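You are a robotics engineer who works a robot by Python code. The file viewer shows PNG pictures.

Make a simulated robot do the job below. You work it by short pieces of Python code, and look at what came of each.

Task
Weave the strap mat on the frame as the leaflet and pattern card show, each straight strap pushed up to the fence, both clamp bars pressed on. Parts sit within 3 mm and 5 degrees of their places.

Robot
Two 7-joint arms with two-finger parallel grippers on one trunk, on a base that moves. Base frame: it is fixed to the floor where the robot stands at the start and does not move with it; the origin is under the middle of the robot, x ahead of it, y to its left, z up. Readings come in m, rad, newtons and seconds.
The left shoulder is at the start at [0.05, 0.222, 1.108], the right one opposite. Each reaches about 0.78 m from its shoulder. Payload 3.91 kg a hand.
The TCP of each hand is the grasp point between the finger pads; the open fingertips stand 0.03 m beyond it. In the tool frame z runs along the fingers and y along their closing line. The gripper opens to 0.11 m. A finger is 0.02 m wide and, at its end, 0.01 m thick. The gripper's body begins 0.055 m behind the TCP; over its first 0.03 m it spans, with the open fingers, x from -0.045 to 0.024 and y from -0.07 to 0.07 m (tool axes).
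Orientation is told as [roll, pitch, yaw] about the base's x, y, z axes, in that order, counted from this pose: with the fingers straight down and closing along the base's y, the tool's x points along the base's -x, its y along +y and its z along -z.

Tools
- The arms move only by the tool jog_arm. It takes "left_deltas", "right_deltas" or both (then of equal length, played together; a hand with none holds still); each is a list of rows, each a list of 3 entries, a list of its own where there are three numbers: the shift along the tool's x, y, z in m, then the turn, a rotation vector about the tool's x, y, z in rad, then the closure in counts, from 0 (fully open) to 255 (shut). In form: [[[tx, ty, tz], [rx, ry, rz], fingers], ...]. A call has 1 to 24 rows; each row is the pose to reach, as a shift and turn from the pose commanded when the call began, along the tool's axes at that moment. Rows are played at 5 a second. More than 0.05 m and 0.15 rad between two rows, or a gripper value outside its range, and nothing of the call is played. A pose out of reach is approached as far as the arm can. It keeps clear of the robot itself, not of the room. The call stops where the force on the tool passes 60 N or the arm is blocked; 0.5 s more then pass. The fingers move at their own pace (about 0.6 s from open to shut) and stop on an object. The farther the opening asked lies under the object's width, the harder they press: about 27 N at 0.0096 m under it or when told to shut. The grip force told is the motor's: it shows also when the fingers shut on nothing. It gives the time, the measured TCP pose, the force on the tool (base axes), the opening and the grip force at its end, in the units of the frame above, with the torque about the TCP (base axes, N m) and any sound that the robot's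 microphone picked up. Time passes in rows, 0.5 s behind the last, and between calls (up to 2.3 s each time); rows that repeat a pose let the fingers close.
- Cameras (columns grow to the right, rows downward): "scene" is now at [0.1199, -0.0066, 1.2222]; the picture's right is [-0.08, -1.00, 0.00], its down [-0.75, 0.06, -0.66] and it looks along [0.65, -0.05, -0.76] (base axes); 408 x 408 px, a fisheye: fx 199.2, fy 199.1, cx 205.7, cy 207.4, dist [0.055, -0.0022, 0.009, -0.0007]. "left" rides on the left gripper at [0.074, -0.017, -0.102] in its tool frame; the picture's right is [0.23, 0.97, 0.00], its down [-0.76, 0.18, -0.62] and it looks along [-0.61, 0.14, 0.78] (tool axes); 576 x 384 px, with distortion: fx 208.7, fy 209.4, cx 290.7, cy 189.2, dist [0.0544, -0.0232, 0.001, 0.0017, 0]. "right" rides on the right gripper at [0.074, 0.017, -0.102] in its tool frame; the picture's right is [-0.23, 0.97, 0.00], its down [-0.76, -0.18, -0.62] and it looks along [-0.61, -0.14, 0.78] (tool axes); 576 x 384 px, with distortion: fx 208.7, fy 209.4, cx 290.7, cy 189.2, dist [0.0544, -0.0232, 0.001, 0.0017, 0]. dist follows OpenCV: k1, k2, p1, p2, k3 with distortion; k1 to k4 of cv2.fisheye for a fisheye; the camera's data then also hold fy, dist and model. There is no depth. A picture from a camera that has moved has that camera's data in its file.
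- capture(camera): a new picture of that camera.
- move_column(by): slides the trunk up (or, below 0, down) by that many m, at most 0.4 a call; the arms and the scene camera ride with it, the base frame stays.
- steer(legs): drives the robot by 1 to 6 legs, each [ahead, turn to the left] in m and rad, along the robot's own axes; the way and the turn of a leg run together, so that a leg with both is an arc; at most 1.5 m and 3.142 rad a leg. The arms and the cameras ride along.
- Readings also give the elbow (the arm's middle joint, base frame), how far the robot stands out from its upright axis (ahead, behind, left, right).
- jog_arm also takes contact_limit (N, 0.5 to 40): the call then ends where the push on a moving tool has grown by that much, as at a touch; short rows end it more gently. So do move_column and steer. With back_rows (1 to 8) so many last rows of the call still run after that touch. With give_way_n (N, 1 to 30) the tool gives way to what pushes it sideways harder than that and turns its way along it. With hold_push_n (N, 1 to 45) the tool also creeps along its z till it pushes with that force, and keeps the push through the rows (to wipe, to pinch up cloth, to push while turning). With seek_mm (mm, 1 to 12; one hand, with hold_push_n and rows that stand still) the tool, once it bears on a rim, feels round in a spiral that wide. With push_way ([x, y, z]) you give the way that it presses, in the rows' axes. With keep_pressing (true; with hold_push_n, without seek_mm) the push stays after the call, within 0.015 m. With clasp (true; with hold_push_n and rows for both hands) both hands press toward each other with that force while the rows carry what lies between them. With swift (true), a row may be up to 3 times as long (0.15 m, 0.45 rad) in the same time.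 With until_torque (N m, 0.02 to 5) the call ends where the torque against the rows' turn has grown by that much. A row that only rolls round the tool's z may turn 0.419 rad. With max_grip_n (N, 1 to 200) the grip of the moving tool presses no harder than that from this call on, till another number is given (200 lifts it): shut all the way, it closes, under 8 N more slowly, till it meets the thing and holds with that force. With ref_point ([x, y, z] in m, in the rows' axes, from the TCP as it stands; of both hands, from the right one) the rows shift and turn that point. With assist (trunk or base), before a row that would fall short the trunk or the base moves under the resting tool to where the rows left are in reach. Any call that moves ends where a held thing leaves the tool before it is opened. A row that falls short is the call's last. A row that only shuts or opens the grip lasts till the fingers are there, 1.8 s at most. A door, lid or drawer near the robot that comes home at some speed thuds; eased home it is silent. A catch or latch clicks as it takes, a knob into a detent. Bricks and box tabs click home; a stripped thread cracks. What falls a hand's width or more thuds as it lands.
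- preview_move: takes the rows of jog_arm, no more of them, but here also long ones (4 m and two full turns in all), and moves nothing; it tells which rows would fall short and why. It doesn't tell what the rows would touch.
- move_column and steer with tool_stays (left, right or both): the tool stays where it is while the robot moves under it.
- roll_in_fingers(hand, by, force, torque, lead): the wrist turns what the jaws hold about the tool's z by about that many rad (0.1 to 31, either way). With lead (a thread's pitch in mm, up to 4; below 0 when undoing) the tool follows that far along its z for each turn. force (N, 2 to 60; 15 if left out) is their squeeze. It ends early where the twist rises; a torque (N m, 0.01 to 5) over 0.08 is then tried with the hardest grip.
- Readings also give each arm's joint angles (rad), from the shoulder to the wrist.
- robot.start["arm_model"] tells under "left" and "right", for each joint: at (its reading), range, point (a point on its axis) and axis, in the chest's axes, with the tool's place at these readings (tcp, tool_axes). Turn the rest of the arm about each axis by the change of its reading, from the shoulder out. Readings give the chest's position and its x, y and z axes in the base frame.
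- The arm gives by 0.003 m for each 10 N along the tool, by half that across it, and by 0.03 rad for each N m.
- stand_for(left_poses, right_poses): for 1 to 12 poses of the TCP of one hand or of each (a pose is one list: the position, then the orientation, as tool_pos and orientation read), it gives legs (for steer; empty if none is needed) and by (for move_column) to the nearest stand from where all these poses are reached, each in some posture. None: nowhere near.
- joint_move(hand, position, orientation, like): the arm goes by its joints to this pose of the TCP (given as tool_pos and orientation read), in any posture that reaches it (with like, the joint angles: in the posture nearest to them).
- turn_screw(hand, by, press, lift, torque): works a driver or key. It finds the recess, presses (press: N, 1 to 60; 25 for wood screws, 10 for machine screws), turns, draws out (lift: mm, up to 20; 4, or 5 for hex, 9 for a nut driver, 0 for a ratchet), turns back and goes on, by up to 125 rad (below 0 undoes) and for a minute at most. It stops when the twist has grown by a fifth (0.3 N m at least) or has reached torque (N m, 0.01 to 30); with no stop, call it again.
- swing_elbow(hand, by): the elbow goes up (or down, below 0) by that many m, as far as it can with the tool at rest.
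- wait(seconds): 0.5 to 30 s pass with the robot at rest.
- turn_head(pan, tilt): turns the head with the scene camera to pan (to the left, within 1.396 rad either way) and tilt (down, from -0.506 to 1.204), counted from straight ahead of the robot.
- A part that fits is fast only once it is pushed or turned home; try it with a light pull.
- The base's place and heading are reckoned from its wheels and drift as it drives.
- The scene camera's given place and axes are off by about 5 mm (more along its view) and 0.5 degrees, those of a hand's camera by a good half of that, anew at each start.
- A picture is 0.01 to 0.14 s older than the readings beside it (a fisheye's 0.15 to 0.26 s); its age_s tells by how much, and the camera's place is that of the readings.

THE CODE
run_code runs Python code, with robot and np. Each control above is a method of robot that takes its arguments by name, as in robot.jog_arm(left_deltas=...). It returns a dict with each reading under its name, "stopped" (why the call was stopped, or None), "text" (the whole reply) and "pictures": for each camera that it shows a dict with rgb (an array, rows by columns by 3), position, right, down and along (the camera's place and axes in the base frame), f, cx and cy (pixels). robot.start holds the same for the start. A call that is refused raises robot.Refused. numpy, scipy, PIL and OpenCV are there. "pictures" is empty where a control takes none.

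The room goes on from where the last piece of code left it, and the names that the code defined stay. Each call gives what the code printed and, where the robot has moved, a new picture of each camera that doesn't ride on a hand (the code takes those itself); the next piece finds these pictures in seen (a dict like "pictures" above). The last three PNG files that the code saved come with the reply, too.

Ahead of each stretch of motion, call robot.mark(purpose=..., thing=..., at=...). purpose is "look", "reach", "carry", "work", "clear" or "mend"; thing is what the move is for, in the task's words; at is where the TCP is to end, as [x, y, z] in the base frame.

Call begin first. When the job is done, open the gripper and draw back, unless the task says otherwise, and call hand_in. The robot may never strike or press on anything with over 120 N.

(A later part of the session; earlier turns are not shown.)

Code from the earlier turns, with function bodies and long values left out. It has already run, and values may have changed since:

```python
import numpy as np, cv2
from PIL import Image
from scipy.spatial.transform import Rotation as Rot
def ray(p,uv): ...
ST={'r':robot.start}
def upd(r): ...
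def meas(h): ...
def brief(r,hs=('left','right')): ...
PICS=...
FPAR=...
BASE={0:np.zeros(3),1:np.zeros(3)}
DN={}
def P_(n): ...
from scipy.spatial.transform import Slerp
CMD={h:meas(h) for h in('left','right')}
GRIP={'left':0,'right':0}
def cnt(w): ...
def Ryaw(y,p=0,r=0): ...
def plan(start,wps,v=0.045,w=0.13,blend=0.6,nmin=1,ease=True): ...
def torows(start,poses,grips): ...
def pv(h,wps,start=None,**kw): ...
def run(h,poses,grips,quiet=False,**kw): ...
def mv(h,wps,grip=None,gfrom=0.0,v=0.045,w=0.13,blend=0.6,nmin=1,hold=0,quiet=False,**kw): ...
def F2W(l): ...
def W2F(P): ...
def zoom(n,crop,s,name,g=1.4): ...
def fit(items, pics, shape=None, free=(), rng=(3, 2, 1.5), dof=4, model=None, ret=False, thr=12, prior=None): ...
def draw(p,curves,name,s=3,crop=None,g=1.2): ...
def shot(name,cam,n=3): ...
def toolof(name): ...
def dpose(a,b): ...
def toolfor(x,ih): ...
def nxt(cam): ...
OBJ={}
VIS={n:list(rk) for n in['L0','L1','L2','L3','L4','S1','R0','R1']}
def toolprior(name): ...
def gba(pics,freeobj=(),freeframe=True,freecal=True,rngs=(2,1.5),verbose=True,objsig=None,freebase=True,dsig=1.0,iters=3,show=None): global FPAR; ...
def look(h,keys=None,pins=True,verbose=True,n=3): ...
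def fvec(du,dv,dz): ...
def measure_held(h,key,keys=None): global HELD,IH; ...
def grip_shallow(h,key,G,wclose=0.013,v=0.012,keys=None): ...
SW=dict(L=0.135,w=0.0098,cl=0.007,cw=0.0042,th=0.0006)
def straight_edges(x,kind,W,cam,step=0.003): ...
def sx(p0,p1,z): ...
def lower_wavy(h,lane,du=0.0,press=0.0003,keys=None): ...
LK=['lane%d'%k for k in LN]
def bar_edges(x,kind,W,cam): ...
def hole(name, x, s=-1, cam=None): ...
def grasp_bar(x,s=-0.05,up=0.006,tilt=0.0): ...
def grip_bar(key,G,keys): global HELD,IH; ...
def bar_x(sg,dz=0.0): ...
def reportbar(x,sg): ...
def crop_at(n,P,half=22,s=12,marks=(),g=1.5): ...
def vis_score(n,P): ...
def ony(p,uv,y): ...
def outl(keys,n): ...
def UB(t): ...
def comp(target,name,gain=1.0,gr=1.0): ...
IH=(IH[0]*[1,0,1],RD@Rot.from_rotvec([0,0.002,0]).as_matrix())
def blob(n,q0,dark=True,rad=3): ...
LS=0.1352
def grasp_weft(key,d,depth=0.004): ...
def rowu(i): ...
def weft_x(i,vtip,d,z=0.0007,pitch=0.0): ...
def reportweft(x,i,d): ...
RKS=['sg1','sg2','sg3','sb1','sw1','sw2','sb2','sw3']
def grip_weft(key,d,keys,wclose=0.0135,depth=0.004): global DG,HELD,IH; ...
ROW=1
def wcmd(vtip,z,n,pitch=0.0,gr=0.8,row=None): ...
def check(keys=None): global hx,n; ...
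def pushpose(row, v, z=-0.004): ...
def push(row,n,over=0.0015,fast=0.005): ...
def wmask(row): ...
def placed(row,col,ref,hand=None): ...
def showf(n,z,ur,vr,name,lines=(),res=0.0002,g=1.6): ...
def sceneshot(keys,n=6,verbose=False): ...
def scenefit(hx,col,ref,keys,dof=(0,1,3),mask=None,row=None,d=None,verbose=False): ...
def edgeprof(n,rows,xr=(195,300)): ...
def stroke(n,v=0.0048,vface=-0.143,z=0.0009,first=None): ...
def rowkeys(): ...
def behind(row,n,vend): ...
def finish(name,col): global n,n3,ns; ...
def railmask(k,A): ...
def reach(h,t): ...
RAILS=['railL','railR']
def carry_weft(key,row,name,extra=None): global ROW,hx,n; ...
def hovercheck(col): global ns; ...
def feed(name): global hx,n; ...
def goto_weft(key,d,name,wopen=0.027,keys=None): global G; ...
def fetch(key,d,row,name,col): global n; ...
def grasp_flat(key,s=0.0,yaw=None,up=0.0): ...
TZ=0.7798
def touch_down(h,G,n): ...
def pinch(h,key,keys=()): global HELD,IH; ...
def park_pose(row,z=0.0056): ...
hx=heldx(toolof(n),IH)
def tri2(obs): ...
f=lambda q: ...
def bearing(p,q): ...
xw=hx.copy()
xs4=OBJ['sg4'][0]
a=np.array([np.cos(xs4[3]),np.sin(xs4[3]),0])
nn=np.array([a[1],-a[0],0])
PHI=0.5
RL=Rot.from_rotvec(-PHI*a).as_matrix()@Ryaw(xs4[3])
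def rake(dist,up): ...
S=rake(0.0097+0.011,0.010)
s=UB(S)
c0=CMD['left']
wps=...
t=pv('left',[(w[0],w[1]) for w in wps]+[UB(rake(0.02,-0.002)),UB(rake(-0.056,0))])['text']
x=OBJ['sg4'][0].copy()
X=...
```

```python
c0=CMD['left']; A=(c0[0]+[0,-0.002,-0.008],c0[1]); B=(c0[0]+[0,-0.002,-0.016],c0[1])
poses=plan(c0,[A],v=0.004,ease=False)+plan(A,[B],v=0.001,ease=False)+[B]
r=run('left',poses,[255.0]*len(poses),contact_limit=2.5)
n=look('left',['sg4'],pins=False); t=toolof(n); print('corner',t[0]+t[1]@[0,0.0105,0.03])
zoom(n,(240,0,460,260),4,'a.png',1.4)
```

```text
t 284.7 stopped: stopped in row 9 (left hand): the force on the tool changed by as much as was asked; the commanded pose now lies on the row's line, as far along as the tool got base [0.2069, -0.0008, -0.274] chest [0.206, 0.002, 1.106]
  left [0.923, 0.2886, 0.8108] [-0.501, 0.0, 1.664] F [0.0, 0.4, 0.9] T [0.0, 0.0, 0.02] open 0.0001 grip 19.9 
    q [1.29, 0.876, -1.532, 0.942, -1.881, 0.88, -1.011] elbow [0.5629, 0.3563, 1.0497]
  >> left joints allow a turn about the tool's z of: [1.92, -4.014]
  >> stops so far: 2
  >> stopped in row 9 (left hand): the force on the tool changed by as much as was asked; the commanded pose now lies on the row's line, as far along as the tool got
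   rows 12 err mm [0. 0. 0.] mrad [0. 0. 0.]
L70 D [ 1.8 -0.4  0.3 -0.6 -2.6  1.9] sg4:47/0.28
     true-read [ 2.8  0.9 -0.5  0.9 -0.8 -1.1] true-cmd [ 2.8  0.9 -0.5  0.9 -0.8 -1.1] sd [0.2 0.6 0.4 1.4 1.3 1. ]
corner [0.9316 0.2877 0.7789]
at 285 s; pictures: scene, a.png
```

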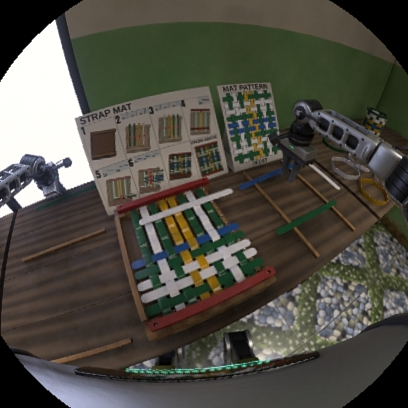

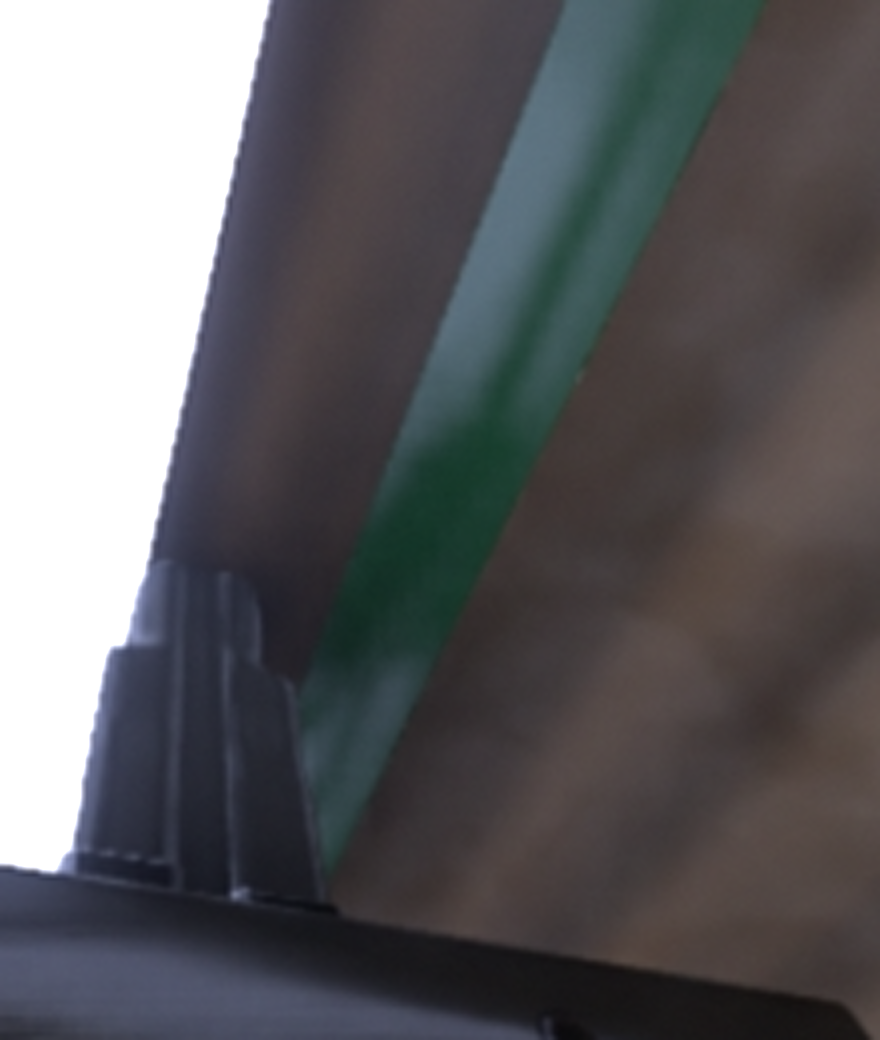

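```python
c0=CMD['left']; A=(c0[0]-nn*0.006+[0,-0.001,-0.0005],c0[1]); B=(c0[0]-nn*0.076+[0,-0.002,-0.0005],c0[1])
robot.mark(purpose='work',thing='green straight strap on the left',at=list(map(float,B[0])))
poses=plan(c0,[A,B],v=0.005,ease=False)+[B]
r=run('left',poses,[255.0]*len(poses),contact_limit=10)
n=nxt('left'); shot(n,'left',3); DN[n]=DN['L70']-toolprior('L70')/2+toolprior(n)/2
x=OBJ['sg4'][0].copy(); x[:3]-=nn*0.062
draw(P_(n),[straight_edges(x,'s',SW,P_(n)['position'])[0][::3]],'a.png',2,None,1.4)
ns=sceneshot(['bbar','fbar','railL','sg3']+LK)
draw(P_(ns),[straight_edges(x,'s',SW,P_(ns)['position'])[0][::3]],'b.png',9,(10,170,130,250),1.6)
```

```text
t 288.4 stopped: None base [0.2069, -0.0008, -0.274] chest [0.2058, 0.0018, 1.1061]
  left [0.8484, 0.2797, 0.8113] [-0.507, -0.002, 1.663] F [1.5, 0.4, 4.1] T [0.03, -0.07, -0.01] open 0.0001 grip 19.7 
    q [1.258, 1.126, -1.564, 1.445, -2.077, 0.923, -0.681] elbow [0.5193, 0.4109, 1.0582]
  >> left joints allow a turn about the tool's z of: [2.443, -3.84]
  >> stops so far: 2
   rows 17 err mm [ 1.1 -0.6  1. ] mrad [ 2.5 -5.8 -1. ]
at 288 s; pictures: scene, a.png, b.png
```

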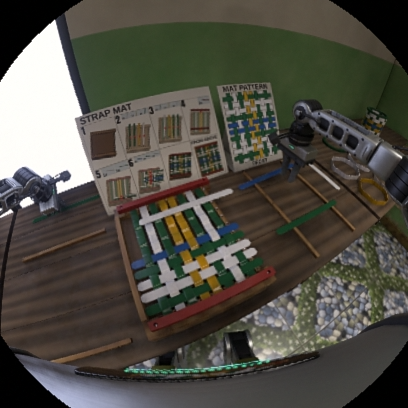

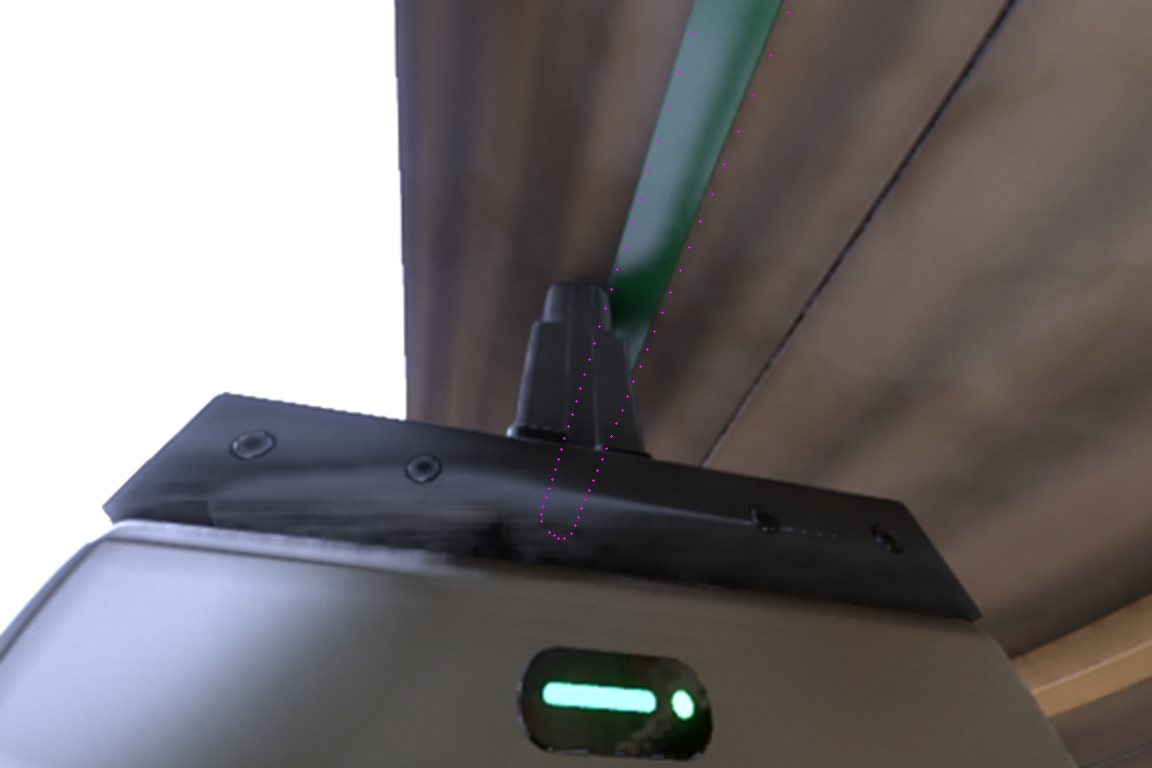

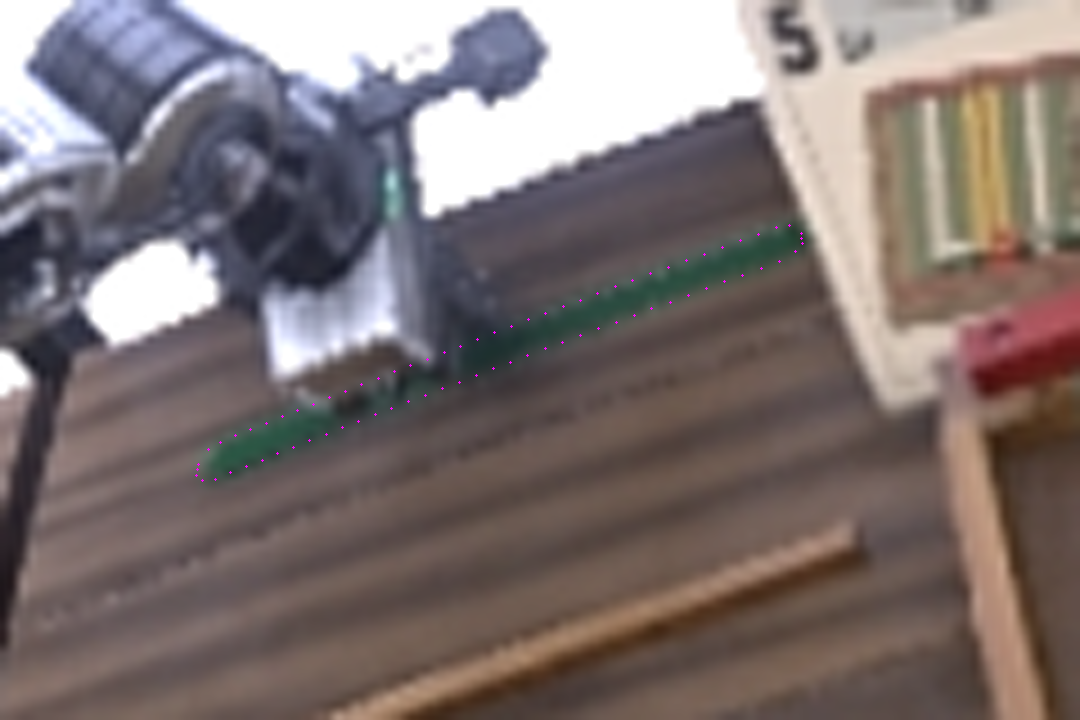

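```python
x[2]=0.7805; OBJ['sg4b']=[x,'s','g']; VIS[n]=['sg4b']; VIS[ns]=VIS[ns]+['sg4b']
gba([n,ns],['sg4b'],freeframe=False,freecal=False,freebase=False,rngs=(5,3,1.5),objsig={'sg4b':[.005,.005,.0005,.02,.0002,.0002]},show=[n])
G=grasp_flat('sg4b'); g=UB(G); c0=CMD['left']
Rm=Slerp([0,1],Rot.from_matrix([c0[1],g[1]]))(0.3).as_matrix()
wl=[(c0[0]+[0.003,0,0.014],Rm,0.012),(g[0]+[0,0,0.013],g[1],0.018)]
pv('left',[(w[0],w[1]) for w in wl]+[g])
robot.mark(purpose='reach',thing='green straight strap on the left',at=list(map(float,g[0])))
pl=plan(c0,wl); pl+=[pl[-1]]*2
r=run('left',pl,[255.0]*3+[cnt(0.028)]*(len(pl)-3))
n=look('left',['sg4b'],pins=False); print('aim',dpose(toolof(n),G))
draw(P_(n),outl(['sg4b'],n),'a.png',2,None,1.3)
```

```text
L71 D [-0.5 -0.6  0.4  0.5 -0.6  0.9] sg4b:52/0.21
     true-read [-0.1  0.5 -0.4 -0.8  0.9  0. ] true-cmd [ 1.  -0.1  0.6  1.8 -4.9 -1. ] sd [0.5 0.6 0.4 1.4 1.4 1.4]
sg4b [ 0.8464  0.2764  0.7802  1.6557  0.     -0.    ] frame [308.1 332.4 -43.5] [1575.7    0.    -0. ] sd [0.5 1.1 0.4 1.9 0.2 0.2]
every row is in reach
t 290.1 stopped: None base [0.2069, -0.0008, -0.274] chest [0.206, 0.002, 1.1061]
  left [0.8466, 0.2774, 0.8239] [-0.006, 0.0, 1.658] F [-0.3, -0.4, -0.6] T [0.01, -0.02, 0.01] open 0.028 grip 0.1 
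    q [1.354, 0.853, -1.51, 0.899, -1.621, 1.398, -1.164] elbow [0.5718, 0.3465, 1.0623]
  >> left joints allow a turn about the tool's z of: [1.745, -4.189]
  >> stops so far: 2
   rows 8 err mm [ 0.7 -1.1  1.1] mrad [ 0.5 -6.  -0.1]
L72 D [ 2.6 -0.6  1.4 -1.  -3.1 -0.5] sg4b:113/0.26
     true-read [ 2.6  1.3  0.5  1.6 -1.1 -1.9] true-cmd [ 3.3  0.2  1.6  2.1 -7.1 -2. ] sd [0.2 0.6 0.4 1.4 1.3 0.7]
aim [ 3.3  0.1 14.6  2.1 -7.1 -2. ]
at 290 s; pictures: scene, a.png
```

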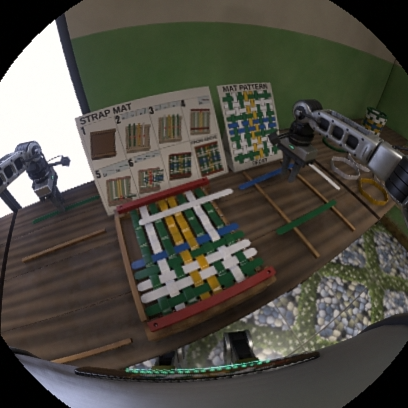

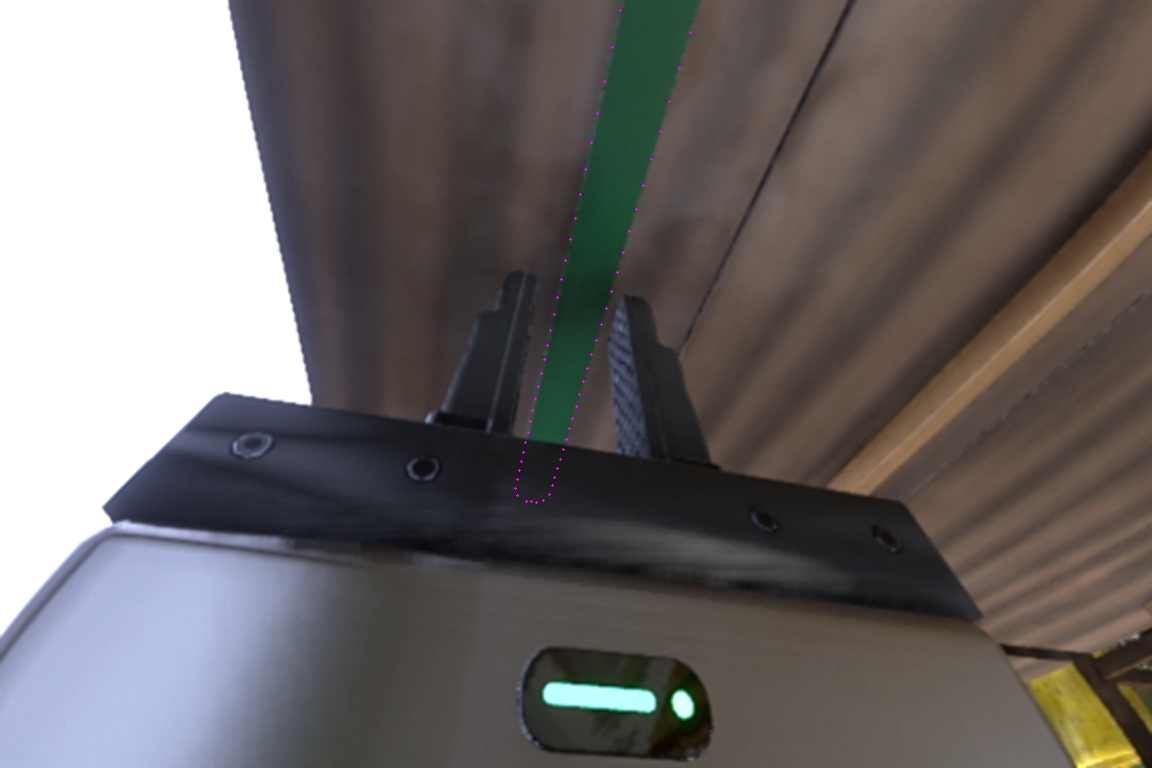

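```python
r=touch_down('left',G,n)
n=look('left',['sg4b'],pins=False); e=dpose(toolof(n),G); print('aim',e)
if r['stopped'] and abs(e[0])<3:
    n=pinch('left','sg4b')
    if abs(ST['r']['left_opening']-0.018)<0.0012:
        c0=CMD['left']; robot.mark(purpose='carry',thing='green straight strap on the left',at=list(map(float,F2W([rowu(3),-0.05,0.035]))))
        r=mv('left',[(c0[0]+[0,0.002,0.016],c0[1])],v=0.012,hold=0)
        n2=nxt('left'); shot(n2,'left',3)
        Image.fromarray(np.clip(np.hstack([cv2.resize(PICS[k][0]['rgbf'][0:230,235:355],None,fx=5,fy=5,interpolation=cv2.INTER_CUBIC) for k in(n,n2)])*1.5,0,255).astype(np.uint8)).save('a.png')
```

```text
t 292.0 stopped: stopped in row 7 (left hand): the force on the tool changed by as much as was asked; the commanded pose now lies on the row's line, as far along as the tool got base [0.2069, -0.0008, -0.274] chest [0.2061, 0.002, 1.106]
  left [0.8446, 0.2778, 0.8093] [-0.001, 0.001, 1.658] F [0.1, -0.2, 1.3] T [-0.04, -0.01, -0.01] open 0.028 grip 0.1 
    q [1.33, 0.853, -1.511, 0.897, -1.62, 1.377, -1.164] elbow [0.5696, 0.3494, 1.0563]
  >> left joints allow a turn about the tool's z of: [1.745, -4.189]
  >> stops so far: 2
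  >> stopped in row 7 (left hand): the force on the tool changed by as much as was asked; the commanded pose now lies on the row's line, as far along as the tool got
   rows 10 err mm [0. 0. 0.] mrad [0. 0. 0.]
L73 D [ 2.7 -0.6  1.1  0.5 -3.4 -0.4] sg4b:86/0.33
     true-read [ 1.3  1.   2.   0.1  0.6 -1.3] true-cmd [ 1.3  1.   2.   0.1  0.6 -1.3] sd [0.2 0.6 0.3 1.4 1.3 0.8]
aim [ 0.1  0.3  1.5 -0.8 -0.5 -1.4]
t 292.9 stopped: None base [0.2069, -0.0008, -0.274] chest [0.2061, 0.002, 1.106]
  left [0.8446, 0.2778, 0.8093] [-0.001, 0.001, 1.658] F [0.0, 0.0, 0.2] T [0.01, -0.01, -0.02] open 0.0181 grip 14.4 
    q [1.328, 0.853, -1.511, 0.897, -1.62, 1.377, -1.164] elbow [0.5696, 0.3494, 1.0563]
  >> left joints allow a turn about the tool's z of: [1.745, -4.189]
  >> stops so far: 2
   rows 3 err mm [0.  0.  0.4] mrad [0. 0. 0.]
L74 D [ 0.9 -0.9  0.9  0.4 -1.9  0.4] held:65/0.32
     true-read [-0.7  0.9  1.8 -0.1  2.  -0.5] true-cmd [-0.7  0.9  2.2 -0.1  2.  -0.5] sd [0.5 0.6 0.3 1.4 1.4 1.4]
held [ 0.8443  0.2764  0.7801  1.6521 -0.     -0.    ] frame [306.  332.6 -43.6] [1572.1   -0.    -0. ] sd [0.6 0.3 0.1 1.8 0.2 0.2]
moved [-2.1 -0.  -0.  -3.5 -0.  -0. ]
in hand [0.0001 0.0001 0.031 ] [-0.0047  3.1407  0.0016]
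t 293.7 stopped: None base [0.2069, -0.0008, -0.274] chest [0.206, 0.002, 1.106]
  left [0.8445, 0.2789, 0.8251] [-0.001, 0.001, 1.658] F [0.0, 1.0, 0.3] T [-0.02, 0.02, -0.02] open 0.0181 grip 14.3 
    q [1.356, 0.867, -1.506, 0.916, -1.621, 1.407, -1.159] elbow [0.5653, 0.3499, 1.0638]
  >> left joints allow a turn about the tool's z of: [1.745, -4.189]
  >> stops so far: 2
   rows 2 err mm [-0.1 -0.9  0.2] mrad [0. 0. 0.]
at 294 s; pictures: scene, a.png
```

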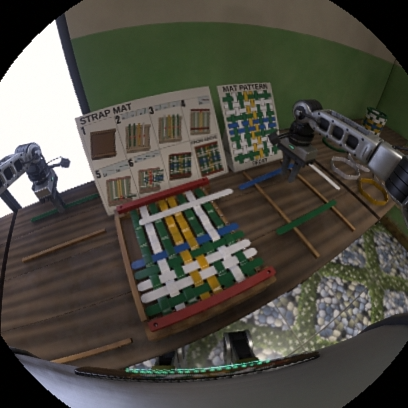

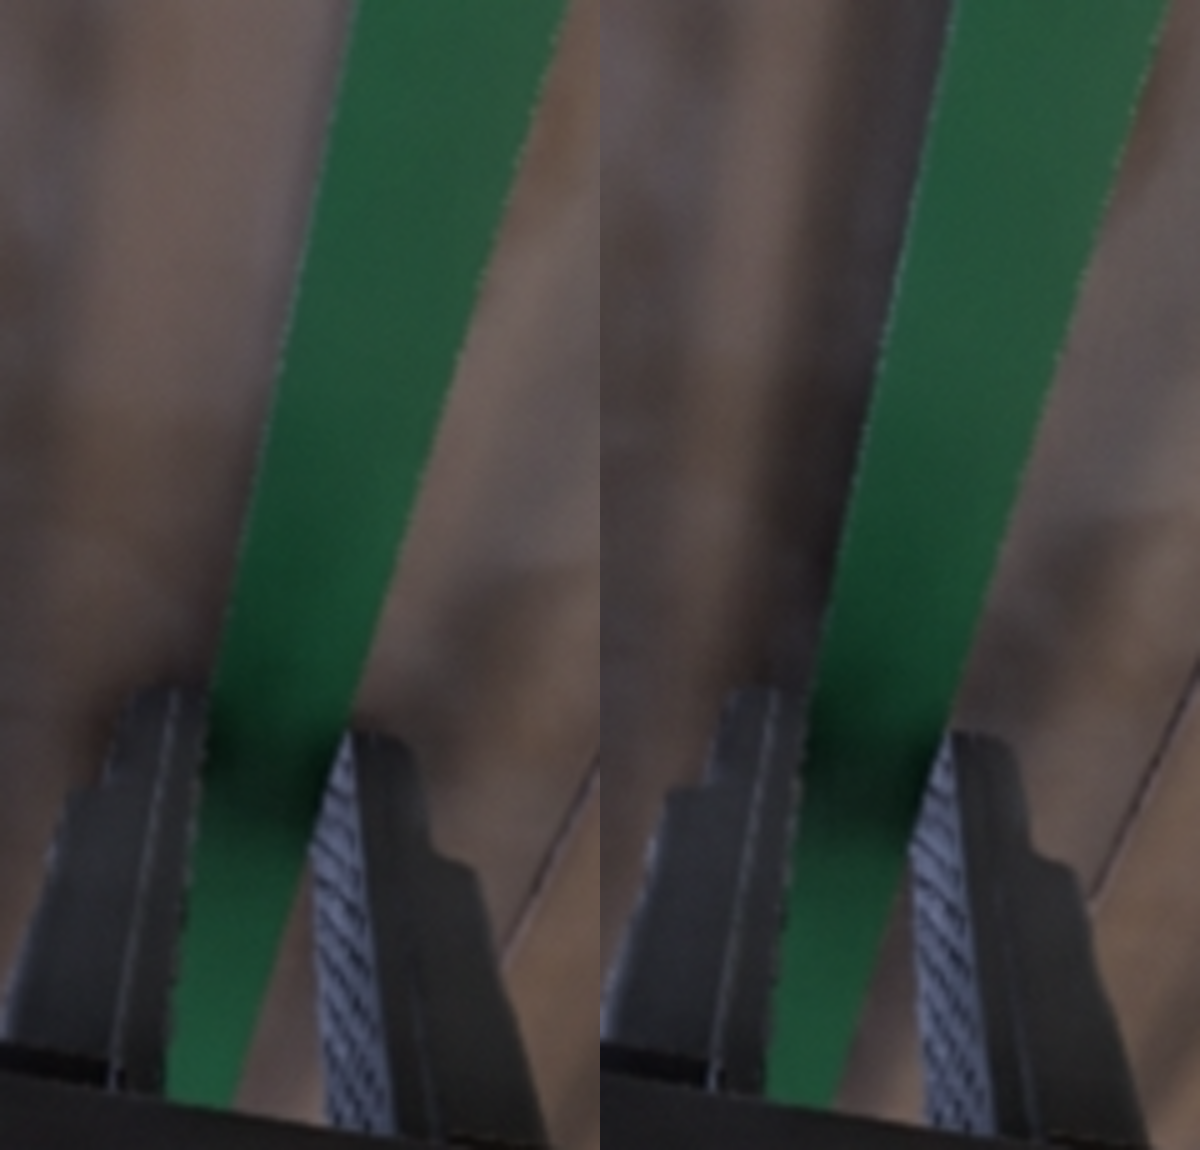

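```python
IH=(np.array([IH[0][0],0,0.0293]),IH[1])
T=park_pose(3); tt=UB(T); c0=CMD['left']
wps=[(np.array([0.815,0.288,0.86]),c0[1],0.03),(np.array([0.72,0.275,0.888]),tt[1]),(tt[0]+[0.015,0.04,0.026],tt[1]),(tt[0]+[0,0,0.008],tt[1],0.018)]
t=pv('left',[(w[0],w[1]) for w in wps]+[tt])['text']
if 'every row' in t:
    r=mv('left',wps,hold=2,v=0.04)
    n=look('left',LK+['fbar']); e=dpose(toolof(n),T); print('aim',e)
    zoom(n,(0,0,576,384),2,'a.png',1.2)
```

```text
every row is in reach
t 297.9 stopped: None base [0.2069, -0.0008, -0.274] chest [0.207, 0.0001, 1.1045]
  left [0.5021, -0.1336, 0.8674] [-0.001, 0.001, 1.658] F [-0.4, -0.4, 0.3] T [-0.04, -0.02, -0.01] open 0.0181 grip 13.8 
    q [1.393, 0.126, -1.569, 1.841, -1.747, 1.599, 0.506] elbow [0.6029, 0.1364, 1.052]
  >> left joints allow a turn about the tool's z of: [3.491, -2.618]
  >> stops so far: 2
   rows 21 err mm [-0.8 -0.   0.8] mrad [-0.9 -1.1  4.8]
L76 D [ 0.7  0.3  0.3  3.1 -1.4  0.1] pts:4/2.52 lane3:30/0.99 lane5:153/0.36 lane7:192/0.40 lane8:137/1.22 lane6:136/0.47 lane4:94/0.38 lane2:15/0.51 fbar:93/0.62
     true-read [ 0.7  0.2 -0.6  3.2 -0.5 -0.4] true-cmd [-0.1  0.2  0.2  2.2 -1.6  4.4] sd [0.1 0.1 0.1 0.8 0.6 0.3]
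aim [-0.1  0.2  8.2  2.2 -1.6  4.4]
at 298 s; pictures: scene, a.png
```

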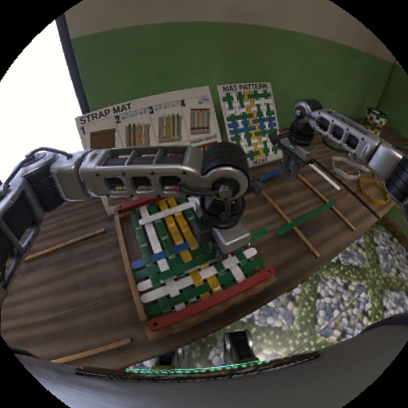

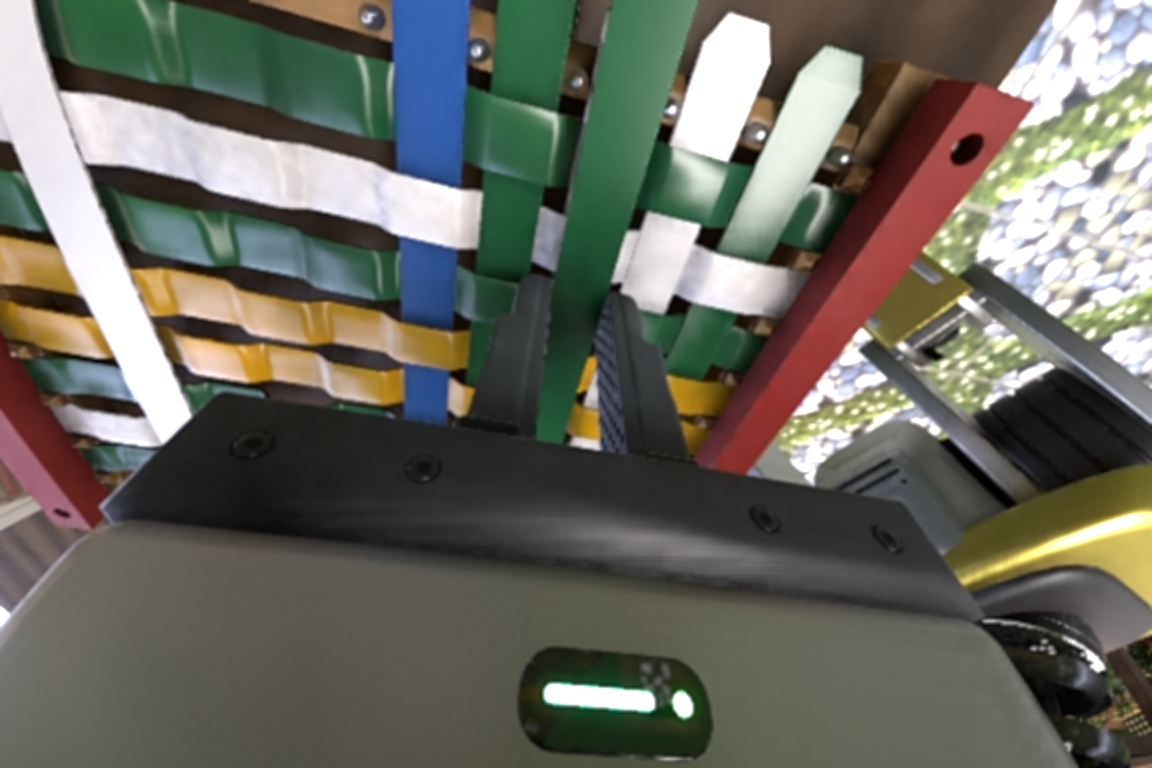

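```python
C=comp(T,n,0.9,0.7)
r=mv('left',[C],v=0.005,hold=1,blend=0.4)
n=look('left',LK+['fbar'],pins=False,verbose=False); print('aim',dpose(toolof(n),T))
tl=toolof(n); xg=np.array([*(tl[0]+tl[1]@IH[0]),FPAR['yaw']+np.pi/2,0,0]); xg[2]=FPAR['z']+0.0052; OBJ['pg']=[xg,'s','g']; print(W2F(xg[:3]))
c0=CMD['left']
wps=[(c0[0]+[0,0,0.018],c0[1],0.016),(c0[0]+[0.004,0.05,0.05],c0[1]),(np.array([0.55,0.27,0.95]),c0[1])]
t=pv('left',[(w[0],w[1]) for w in wps])['text']
if 'every row' in t:
    robot.mark(purpose='clear',thing='green straight strap on the mat',at=[0.55,0.27,0.95])
    pl=plan(c0,wps); r=run('left',[c0]+pl,[cnt(0.026)]*4+[cnt(0.05)]*(len(pl)-3))
    G=grasp_weft('sb2',0.047)
    robot.mark(purpose='reach',thing='blue straight strap, row 6',at=list(map(float,G[0])))
    r=upd(robot.steer(legs=[[0,0.374]],tool_stays='right')); brief(r)
```

```text
t 298.8 stopped: None base [0.2069, -0.0008, -0.274] chest [0.207, 0.0001, 1.1045]
  left [0.5038, -0.133, 0.8587] [0.0, 0.0, 1.65] F [0.3, 0.1, 0.0] T [0.0, 0.01, -0.01] open 0.0181 grip 14.4 
    q [1.381, 0.126, -1.583, 1.836, -1.763, 1.587, 0.492] elbow [0.6012, 0.1381, 1.0454]
  >> left joints allow a turn about the tool's z of: [3.491, -2.618]
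  >> stops so far: 2
   rows 4 err mm [0.8 0.7 0.3] mrad [ 1.6 -1.1 -0.1]
aim [ 0.3  0.3  0.2  3.2  0.1 -4.3]
[-0.0673 -0.0498  0.0052]
every row is in reach
t 302.1 stopped: None base [0.2069, -0.0008, -0.274] chest [0.2055, -0.0001, 1.104]
  left [0.5498, 0.27, 0.9524] [0.01, 0.002, 1.648] F [0.2, 0.0, 0.4] T [-0.02, 0.0, 0.01] open 0.0501 grip 0.1 
    q [1.433, 1.726, -1.279, 2.403, -1.435, 1.663, -0.532] elbow [0.3713, 0.4933, 1.1119]
  >> left joints allow a turn about the tool's z of: [2.443, -3.491]
  >> stops so far: 2
   rows 13 err mm [-0.2  0.   2.4] mrad [-1.2  8.7 -2.1]
t 306.1 stopped: None base [0.2101, -0.0028, 0.088] chest [0.2056, -0.0001, 1.1039]
  left [0.4319, 0.3734, 0.9511] [0.006, 0.001, 2.017] F [0.2, 0.1, 0.1] T [-0.02, 0.02, 0.01] open 0.0501 grip 0.1 
    q [1.421, 1.726, -1.269, 2.402, -1.435, 1.662, -0.527] elbow [0.1841, 0.5225, 1.1117]
  right [0.6554, -0.444, 0.8659] [-0.003, 0.002, -1.496] F [-0.2, 0.1, -0.4] T [0.0, 0.01, 0.02] open 0.0271 grip 0.1 
    q [1.194, 1.375, -1.283, 1.552, -1.637, 1.491, -1.391] elbow [0.3743, -0.5002, 1.0793]
  >> stops so far: 2
at 306 s; pictures: scene
```

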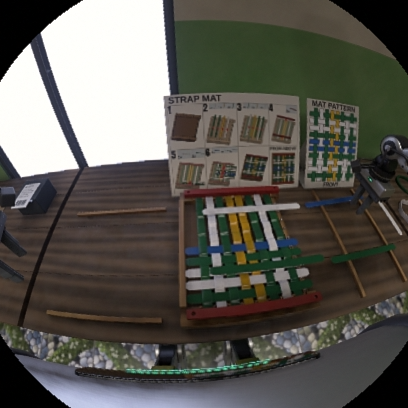

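```python
BASE[3]=np.zeros(3); CURB=3
for h in CMD: CMD[h]=meas(h)
nr=nxt('right'); shot(nr,'right',3); ns=nxt('scene'); shot(ns,'scene',6); print(nr,ns)
ROWS=['row%d'%i for i in range(1,6)]
VIS[ns]=LK+['bbar','fbar','sg3','sb2','railL','row5','row2']; VIS[nr]=['sg3','sb2','sw3','railL','railR']
DN[nr]=toolprior(nr)/2; DN[ns]=np.zeros(6)
sd=gba([ns,nr],freeframe=False,freecal=False,freebase=True,rngs=(8,5,3,2,1.5)); print(BASE[3]*1000,sd['B3']*1000)
draw(P_(ns),outl(VIS[ns]+['pw','pg'],ns),'a.png',6,(165,175,408,335),1.5)
draw(P_(nr),outl(VIS[nr],nr),'b.png',2,None,1.2)
```

```text
R46 S44
S44 D [ 0.1  0.2 -0.9 -1.   0.4  0.2] lane1:235/0.15 lane3:182/0.25 lane5:281/0.14 lane7:279/0.12 lane8:229/0.26 lane6:207/0.30 lane4:274/0.24 lane2:278/0.12 bbar:221/0.24 fbar:222/0.31 sg3:234/0.06 sb2:213/0.04 railL:186/0.34 row5:156/0.26 row2:151/0.11
R46 D [-0.1  0.3 -1.1 -1.5 -0.9  0.1] sg3:161/0.19 sb2:139/0.05 railL:135/0.22 railR:28/0.36
     true-read [ 0.1 -0.6 -0.4 -0.3 -0.7  0.6] true-cmd [ 0.1 -0.6 -0.4 -0.3 -0.7  0.6] sd [0.5 0.5 0.1 0.7 0.9 1. ]
[-0.0643  0.1256  3.5111] [0.5593 0.6179 1.0374]
at 306 s; pictures: a.png, b.png
```

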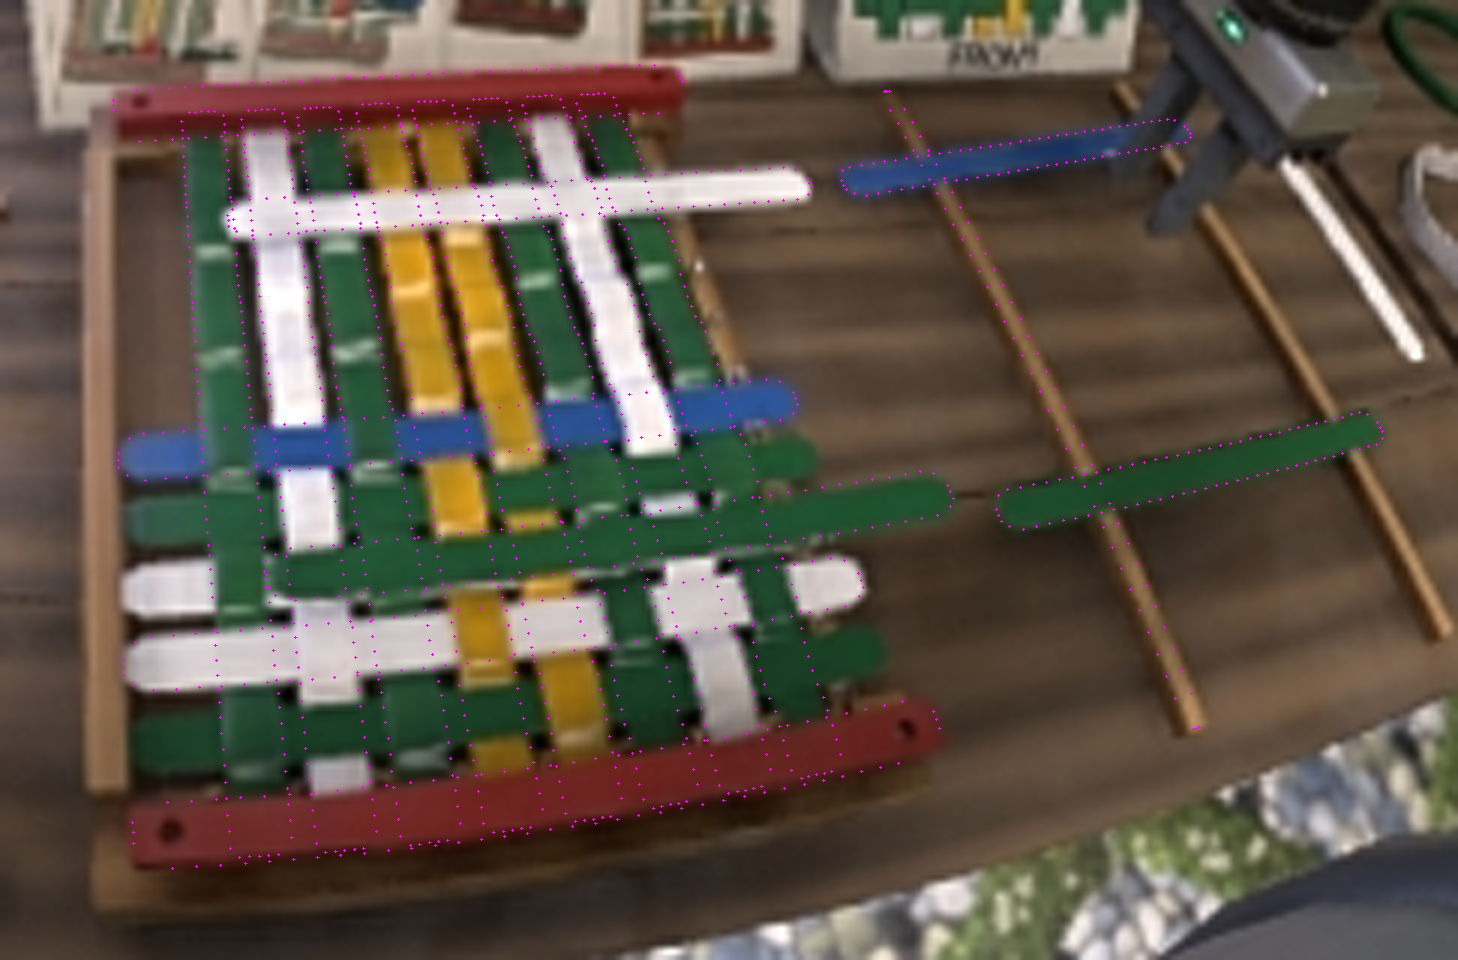

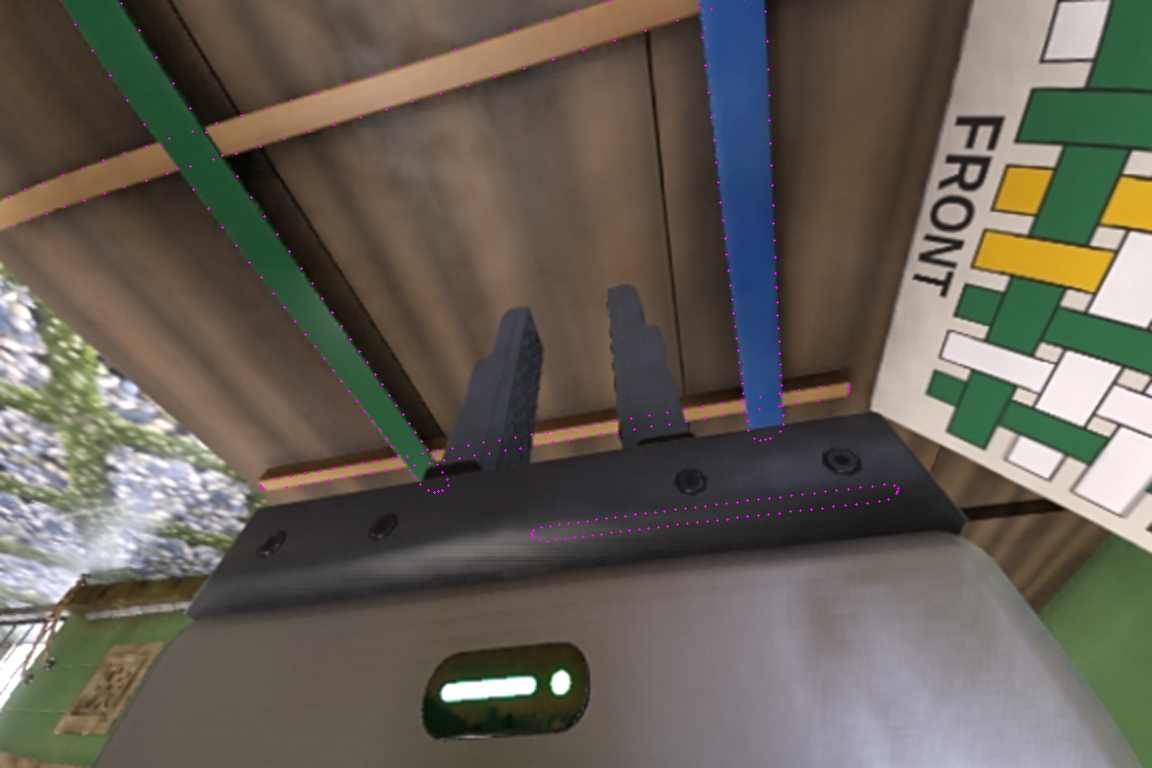

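```python
def carry_weft(key,row,name,via=None):
    global ROW,n,hx
    if key in RKS: RKS.remove(key)
    ROW=row
    H=toolfor(weft_x(ROW,-0.122,DG,z=0.0045),IH); hh=UB(H); c0=CMD['right']
    top=hh[0][2]+0.003
    a=c0[0]+[0,0.001,0.018]; b=hh[0]+fvec(0,-0.032,0.002); m=a+0.4*(b-a); m[2]=top
    wps=[(a,c0[1],0.015),(m,Slerp([0,1],Rot.from_matrix([c0[1],hh[1]]))(0.6).as_matrix(),0.04),(b,hh[1],0.04),(hh[0],hh[1],0.016)]
    if via: wps=via(c0,hh)+wps[2:]
    E=UB(toolfor(weft_x(ROW,-0.153+2*LS-DG,DG),IH)); P=UB(pushpose(ROW,-0.132))
    t=robot.preview_move(right_deltas=torows(c0,[(w[0],w[1]) for w in wps]+[E,P],[GRIP['right']]*(len(wps)+2)))['text']
    if 'every row' not in t: print(t); return
    robot.mark(purpose='carry',thing=name,at=list(map(float,hh[0])))
    r=mv('right',wps,hold=2)
    check(RKS+RAILS); return n
G=grasp_weft('sb2',0.047); g=UB(G)
wr=[(g[0]+[-0.008,0.008,0.032],g[1]),(g[0]+[0,0,0.016],g[1],0.02)]
t=pv('right',[(w[0],w[1]) for w in wr]+[g])['text']
if 'every row' in t:
    r=mv('right',wr,hold=2)
    n=look('right',RKS+RAILS,pins=False); e=dpose(toolof(n),G); print('aim',e)
    if np.abs(e[:2]).max()<3.5 and 12<e[2]<20:
        n=grip_weft('sb2',0.047,RKS+RAILS)
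        if abs(ST['r']['right_opening']-0.018)<0.001:
            n=carry_weft('sb2',6,'blue straight strap, row 6',via=lambda c0,hh:[(c0[0]+[0,0.001,0.018],c0[1],0.015),(hh[0]+fvec(0.05,-0.098,0.003),hh[1],0.04)]); hovercheck('b')
```

```text
every row is in reach
t 307.7 stopped: None base [0.2101, -0.0028, 0.088] chest [0.2055, -0.0001, 1.1039]
  right [0.7439, -0.521, 0.8339] [-0.002, 0.001, -1.408] F [-0.2, 0.8, 0.3] T [0.01, -0.01, 0.01] open 0.0271 grip 0.1 
    q [1.269, 0.984, -1.272, 0.691, -1.71, 1.471, -1.958] elbow [0.4698, -0.4367, 1.0553]
  >> right joints allow a turn about the tool's z of: [4.887, -1.047]
  >> stops so far: 2
   rows 7 err mm [-0.1  0.9 -0. ] mrad [ 0.7  2.1 -3.5]
R47 D [ 2.1  0.4 -0.6 -0.9  0.8 -0.8] sg3:78/0.31 sb2:94/0.06 railR:118/0.15
     true-read [ 0.4 -1.3 -0.1 -1.9 -0.5 -0.8] true-cmd [ 0.4 -0.5 -0.2 -1.2  1.7 -4.3] sd [0.1 0.2 0.2 1.1 0.7 0.6]
aim [ 0.4 -0.5 15.8 -1.2  1.7 -4.3]
t 309.0 stopped: None base [0.2101, -0.0028, 0.088] chest [0.2055, -0.0001, 1.1039]
  right [0.7432, -0.5209, 0.8171] [-0.001, -0.001, -1.403] F [0.7, 0.1, -0.2] T [-0.02, 0.01, 0.02] open 0.0182 grip 11.9 
    q [1.239, 0.967, -1.272, 0.66, -1.703, 1.438, -1.981] elbow [0.472, -0.4346, 1.0496]
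  >> right joints allow a turn about the tool's z of: [4.887, -1.047]
  >> stops so far: 2
   rows 5 err mm [-0.4  0.5 -1. ] mrad [-2.   2.  -1.5]
R48 D [ 0.8  0.3 -1.1 -1.9 -1.2  0.2] sg3:63/0.31 railR:111/0.14 held:65/0.07
     true-read [ 0.7 -1.8  0.5 -0.6  1.   2.4] true-cmd [ 0.3 -1.3 -0.5 -2.6  3.   0.9] sd [0.2 0.2 0.2 1.1 0.9 0.8]
held [ 0.7306 -0.433   0.7919  1.738   0.      0.    ] frame [ 135.9 -365.4  -31.7] [1658.1    0.     0. ] sd [0.2 0.3 0.1 1.5 0.2 0.2]
moved [-0.2 -0.   0.  -2.5 -0.   0. ]
in hand [0.089  0.0004 0.0255] [-0.0021 -0.0014 -0.0065] aim [-0.1 -0.8 -0.3 -1.8  1.8  4. ] d 0.046157808171985976
t 311.3 stopped: None base [0.2101, -0.0028, 0.088] chest [0.2055, -0.0001, 1.1039]
  right [0.6073, -0.4239, 0.8541] [0.001, 0.001, -1.486] F [0.2, 0.1, -0.1] T [-0.01, 0.02, 0.07] open 0.0182 grip 11.6 
    q [1.077, 1.518, -1.257, 1.801, -1.637, 1.403, -1.283] elbow [0.3354, -0.5114, 1.0912]
  >> right joints allow a turn about the tool's z of: [4.189, -1.571]
  >> stops so far: 2
   rows 11 err mm [1.4 1.2 0.2] mrad [ 2.7 -2.9  1.8]
R49 D [ 2.  -0.7 -0.8 -1.3 -0.4  2.3] sg3:118/0.31 railL:161/0.29
     true-read [-1.1 -1.4 -0.8 -1.5  1.3  0.5] true-cmd [ 0.4 -0.2 -0.6  1.2 -1.6  2.4] sd [0.2 0.2 0.3 1.  1.  0.3]
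  du,v,z mm: tip [  -0.1 -122.2    4.2] grip [   0.4 -346.4    3.9] end [   0.5 -392.6    3.9] roll -1.6
fit: {'S45': (111, 0.04)} {}
  du,v,z mm: tip [  -0.2 -122.5    4.2] grip [   0.6 -346.8    3.9] end [   0.7 -392.9    3.9] roll -1.6
at 311 s; pictures: scene, b.png
```

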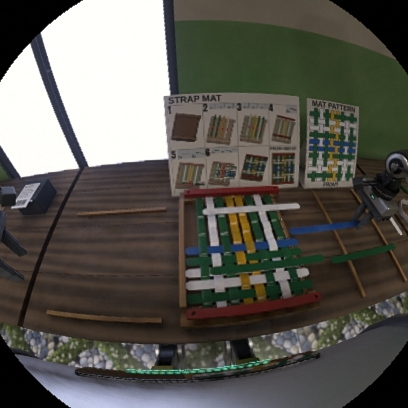

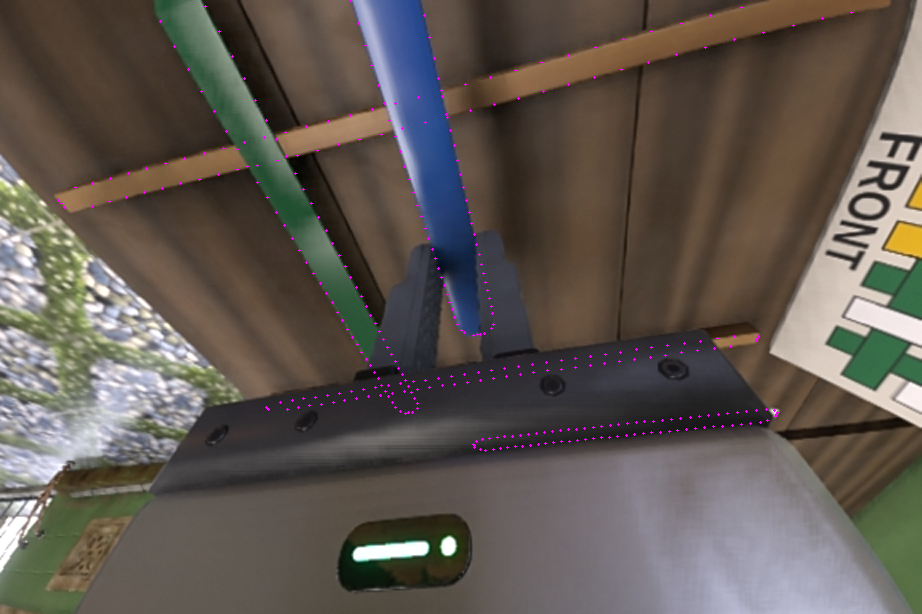

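```python
r=feed('blue straight strap, row 6')
if not r['stopped']: finish('blue straight strap, row 6','b')
```

```text
t 320.5 stopped: None base [0.2101, -0.0028, 0.088] chest [0.2055, 0.0016, 1.1042]
  right [0.5899, -0.2321, 0.8508] [0.001, 0.001, -1.486] F [0.8, -0.1, -0.4] T [-0.02, 0.01, 0.02] open 0.0182 grip 12.0 
    q [1.133, 1.152, -1.297, 2.117, -1.785, 1.552, -0.625] elbow [0.4246, -0.4694, 1.0507]
  >> right joints allow a turn about the tool's z of: [3.665, -2.269]
  >> stops so far: 2
   rows 42 err mm [-0.8  0.1 -0.1] mrad [ 3.4 -3.8  3.2]
R50 D [ 0.1 -1.4 -1.3  1.4 -0.5 -2. ] pts:10/1.39 lane7:91/0.48 lane8:195/0.54 lane6:17/0.23 fbar:30/1.66 bbar:9/1.72
     true-read [ 0.8 -0.8 -0.  -0.3  1.7 -2.4] true-cmd [-0.  -0.7 -0.1  3.1 -2.1  0.8] sd [0.2 0.2 0.1 1.2 0.6 0.2]
  du,v,z mm: tip [-0.3 70.8  1.9] grip [  -0.4 -153.4    1.4] end [  -0.4 -199.6    1.3] roll -1.3
None 0.0 [-0.3, 0.7, 0.0]
t 326.9 stopped: stopped in row 19 (right hand): the force on the tool changed by as much as was asked; the commanded pose now lies on the row's line, as far along as the tool got base [0.2101, -0.0028, 0.088] chest [0.2065, -0.0001, 1.103]
  right [0.5905, -0.2243, 0.8509] [0.001, 0.001, -1.486] F [0.6, -0.8, -0.4] T [-0.03, -0.01, -0.03] open 0.0 grip 19.5 
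    q [1.168, 1.133, -1.328, 2.121, -1.78, 1.552, -0.599] elbow [0.4298, -0.466, 1.0482]
  >> right joints allow a turn about the tool's z of: [3.665, -2.443]
  >> stops so far: 2
  >> stopped in row 19 (right hand): the force on the tool changed by as much as was asked; the commanded pose now lies on the row's line, as far along as the tool got
   rows 20 err mm [0. 0. 0.] mrad [0. 0. 0.]
R51 D [ 1.2 -0.7 -0.1 -0.6 -0.7 -0.7] pts:14/1.07 lane7:130/0.44 lane8:207/0.40 lane6:37/0.69 fbar:20/0.34 bbar:8/4.50
     true-read [ 0.  -0.7  0.2  0.   2.2 -1.2] true-cmd [ 0.  -0.7  0.2  0.   2.2 -1.2] sd [0.2 0.2 0.1 1.2 0.7 0.2]
tcp [   0.2 -145.5   27.4]
fit: {'R51': (17, 0.22)} {}
  du,v,z mm: tip [ -0.1 135.1   0.7] grip [-0.1 -0.3  0.7] end [  -0.1 -135.3    0.7] roll 0.0
fit: {'S46': (156, 0.24)} {}
  du,v,z mm: tip [ -0.1 135.6   0.7] grip [-0.2  0.2  0.7] end [  -0.3 -134.8    0.7] roll 0.0
at 327 s; pictures: scene, a.png
```

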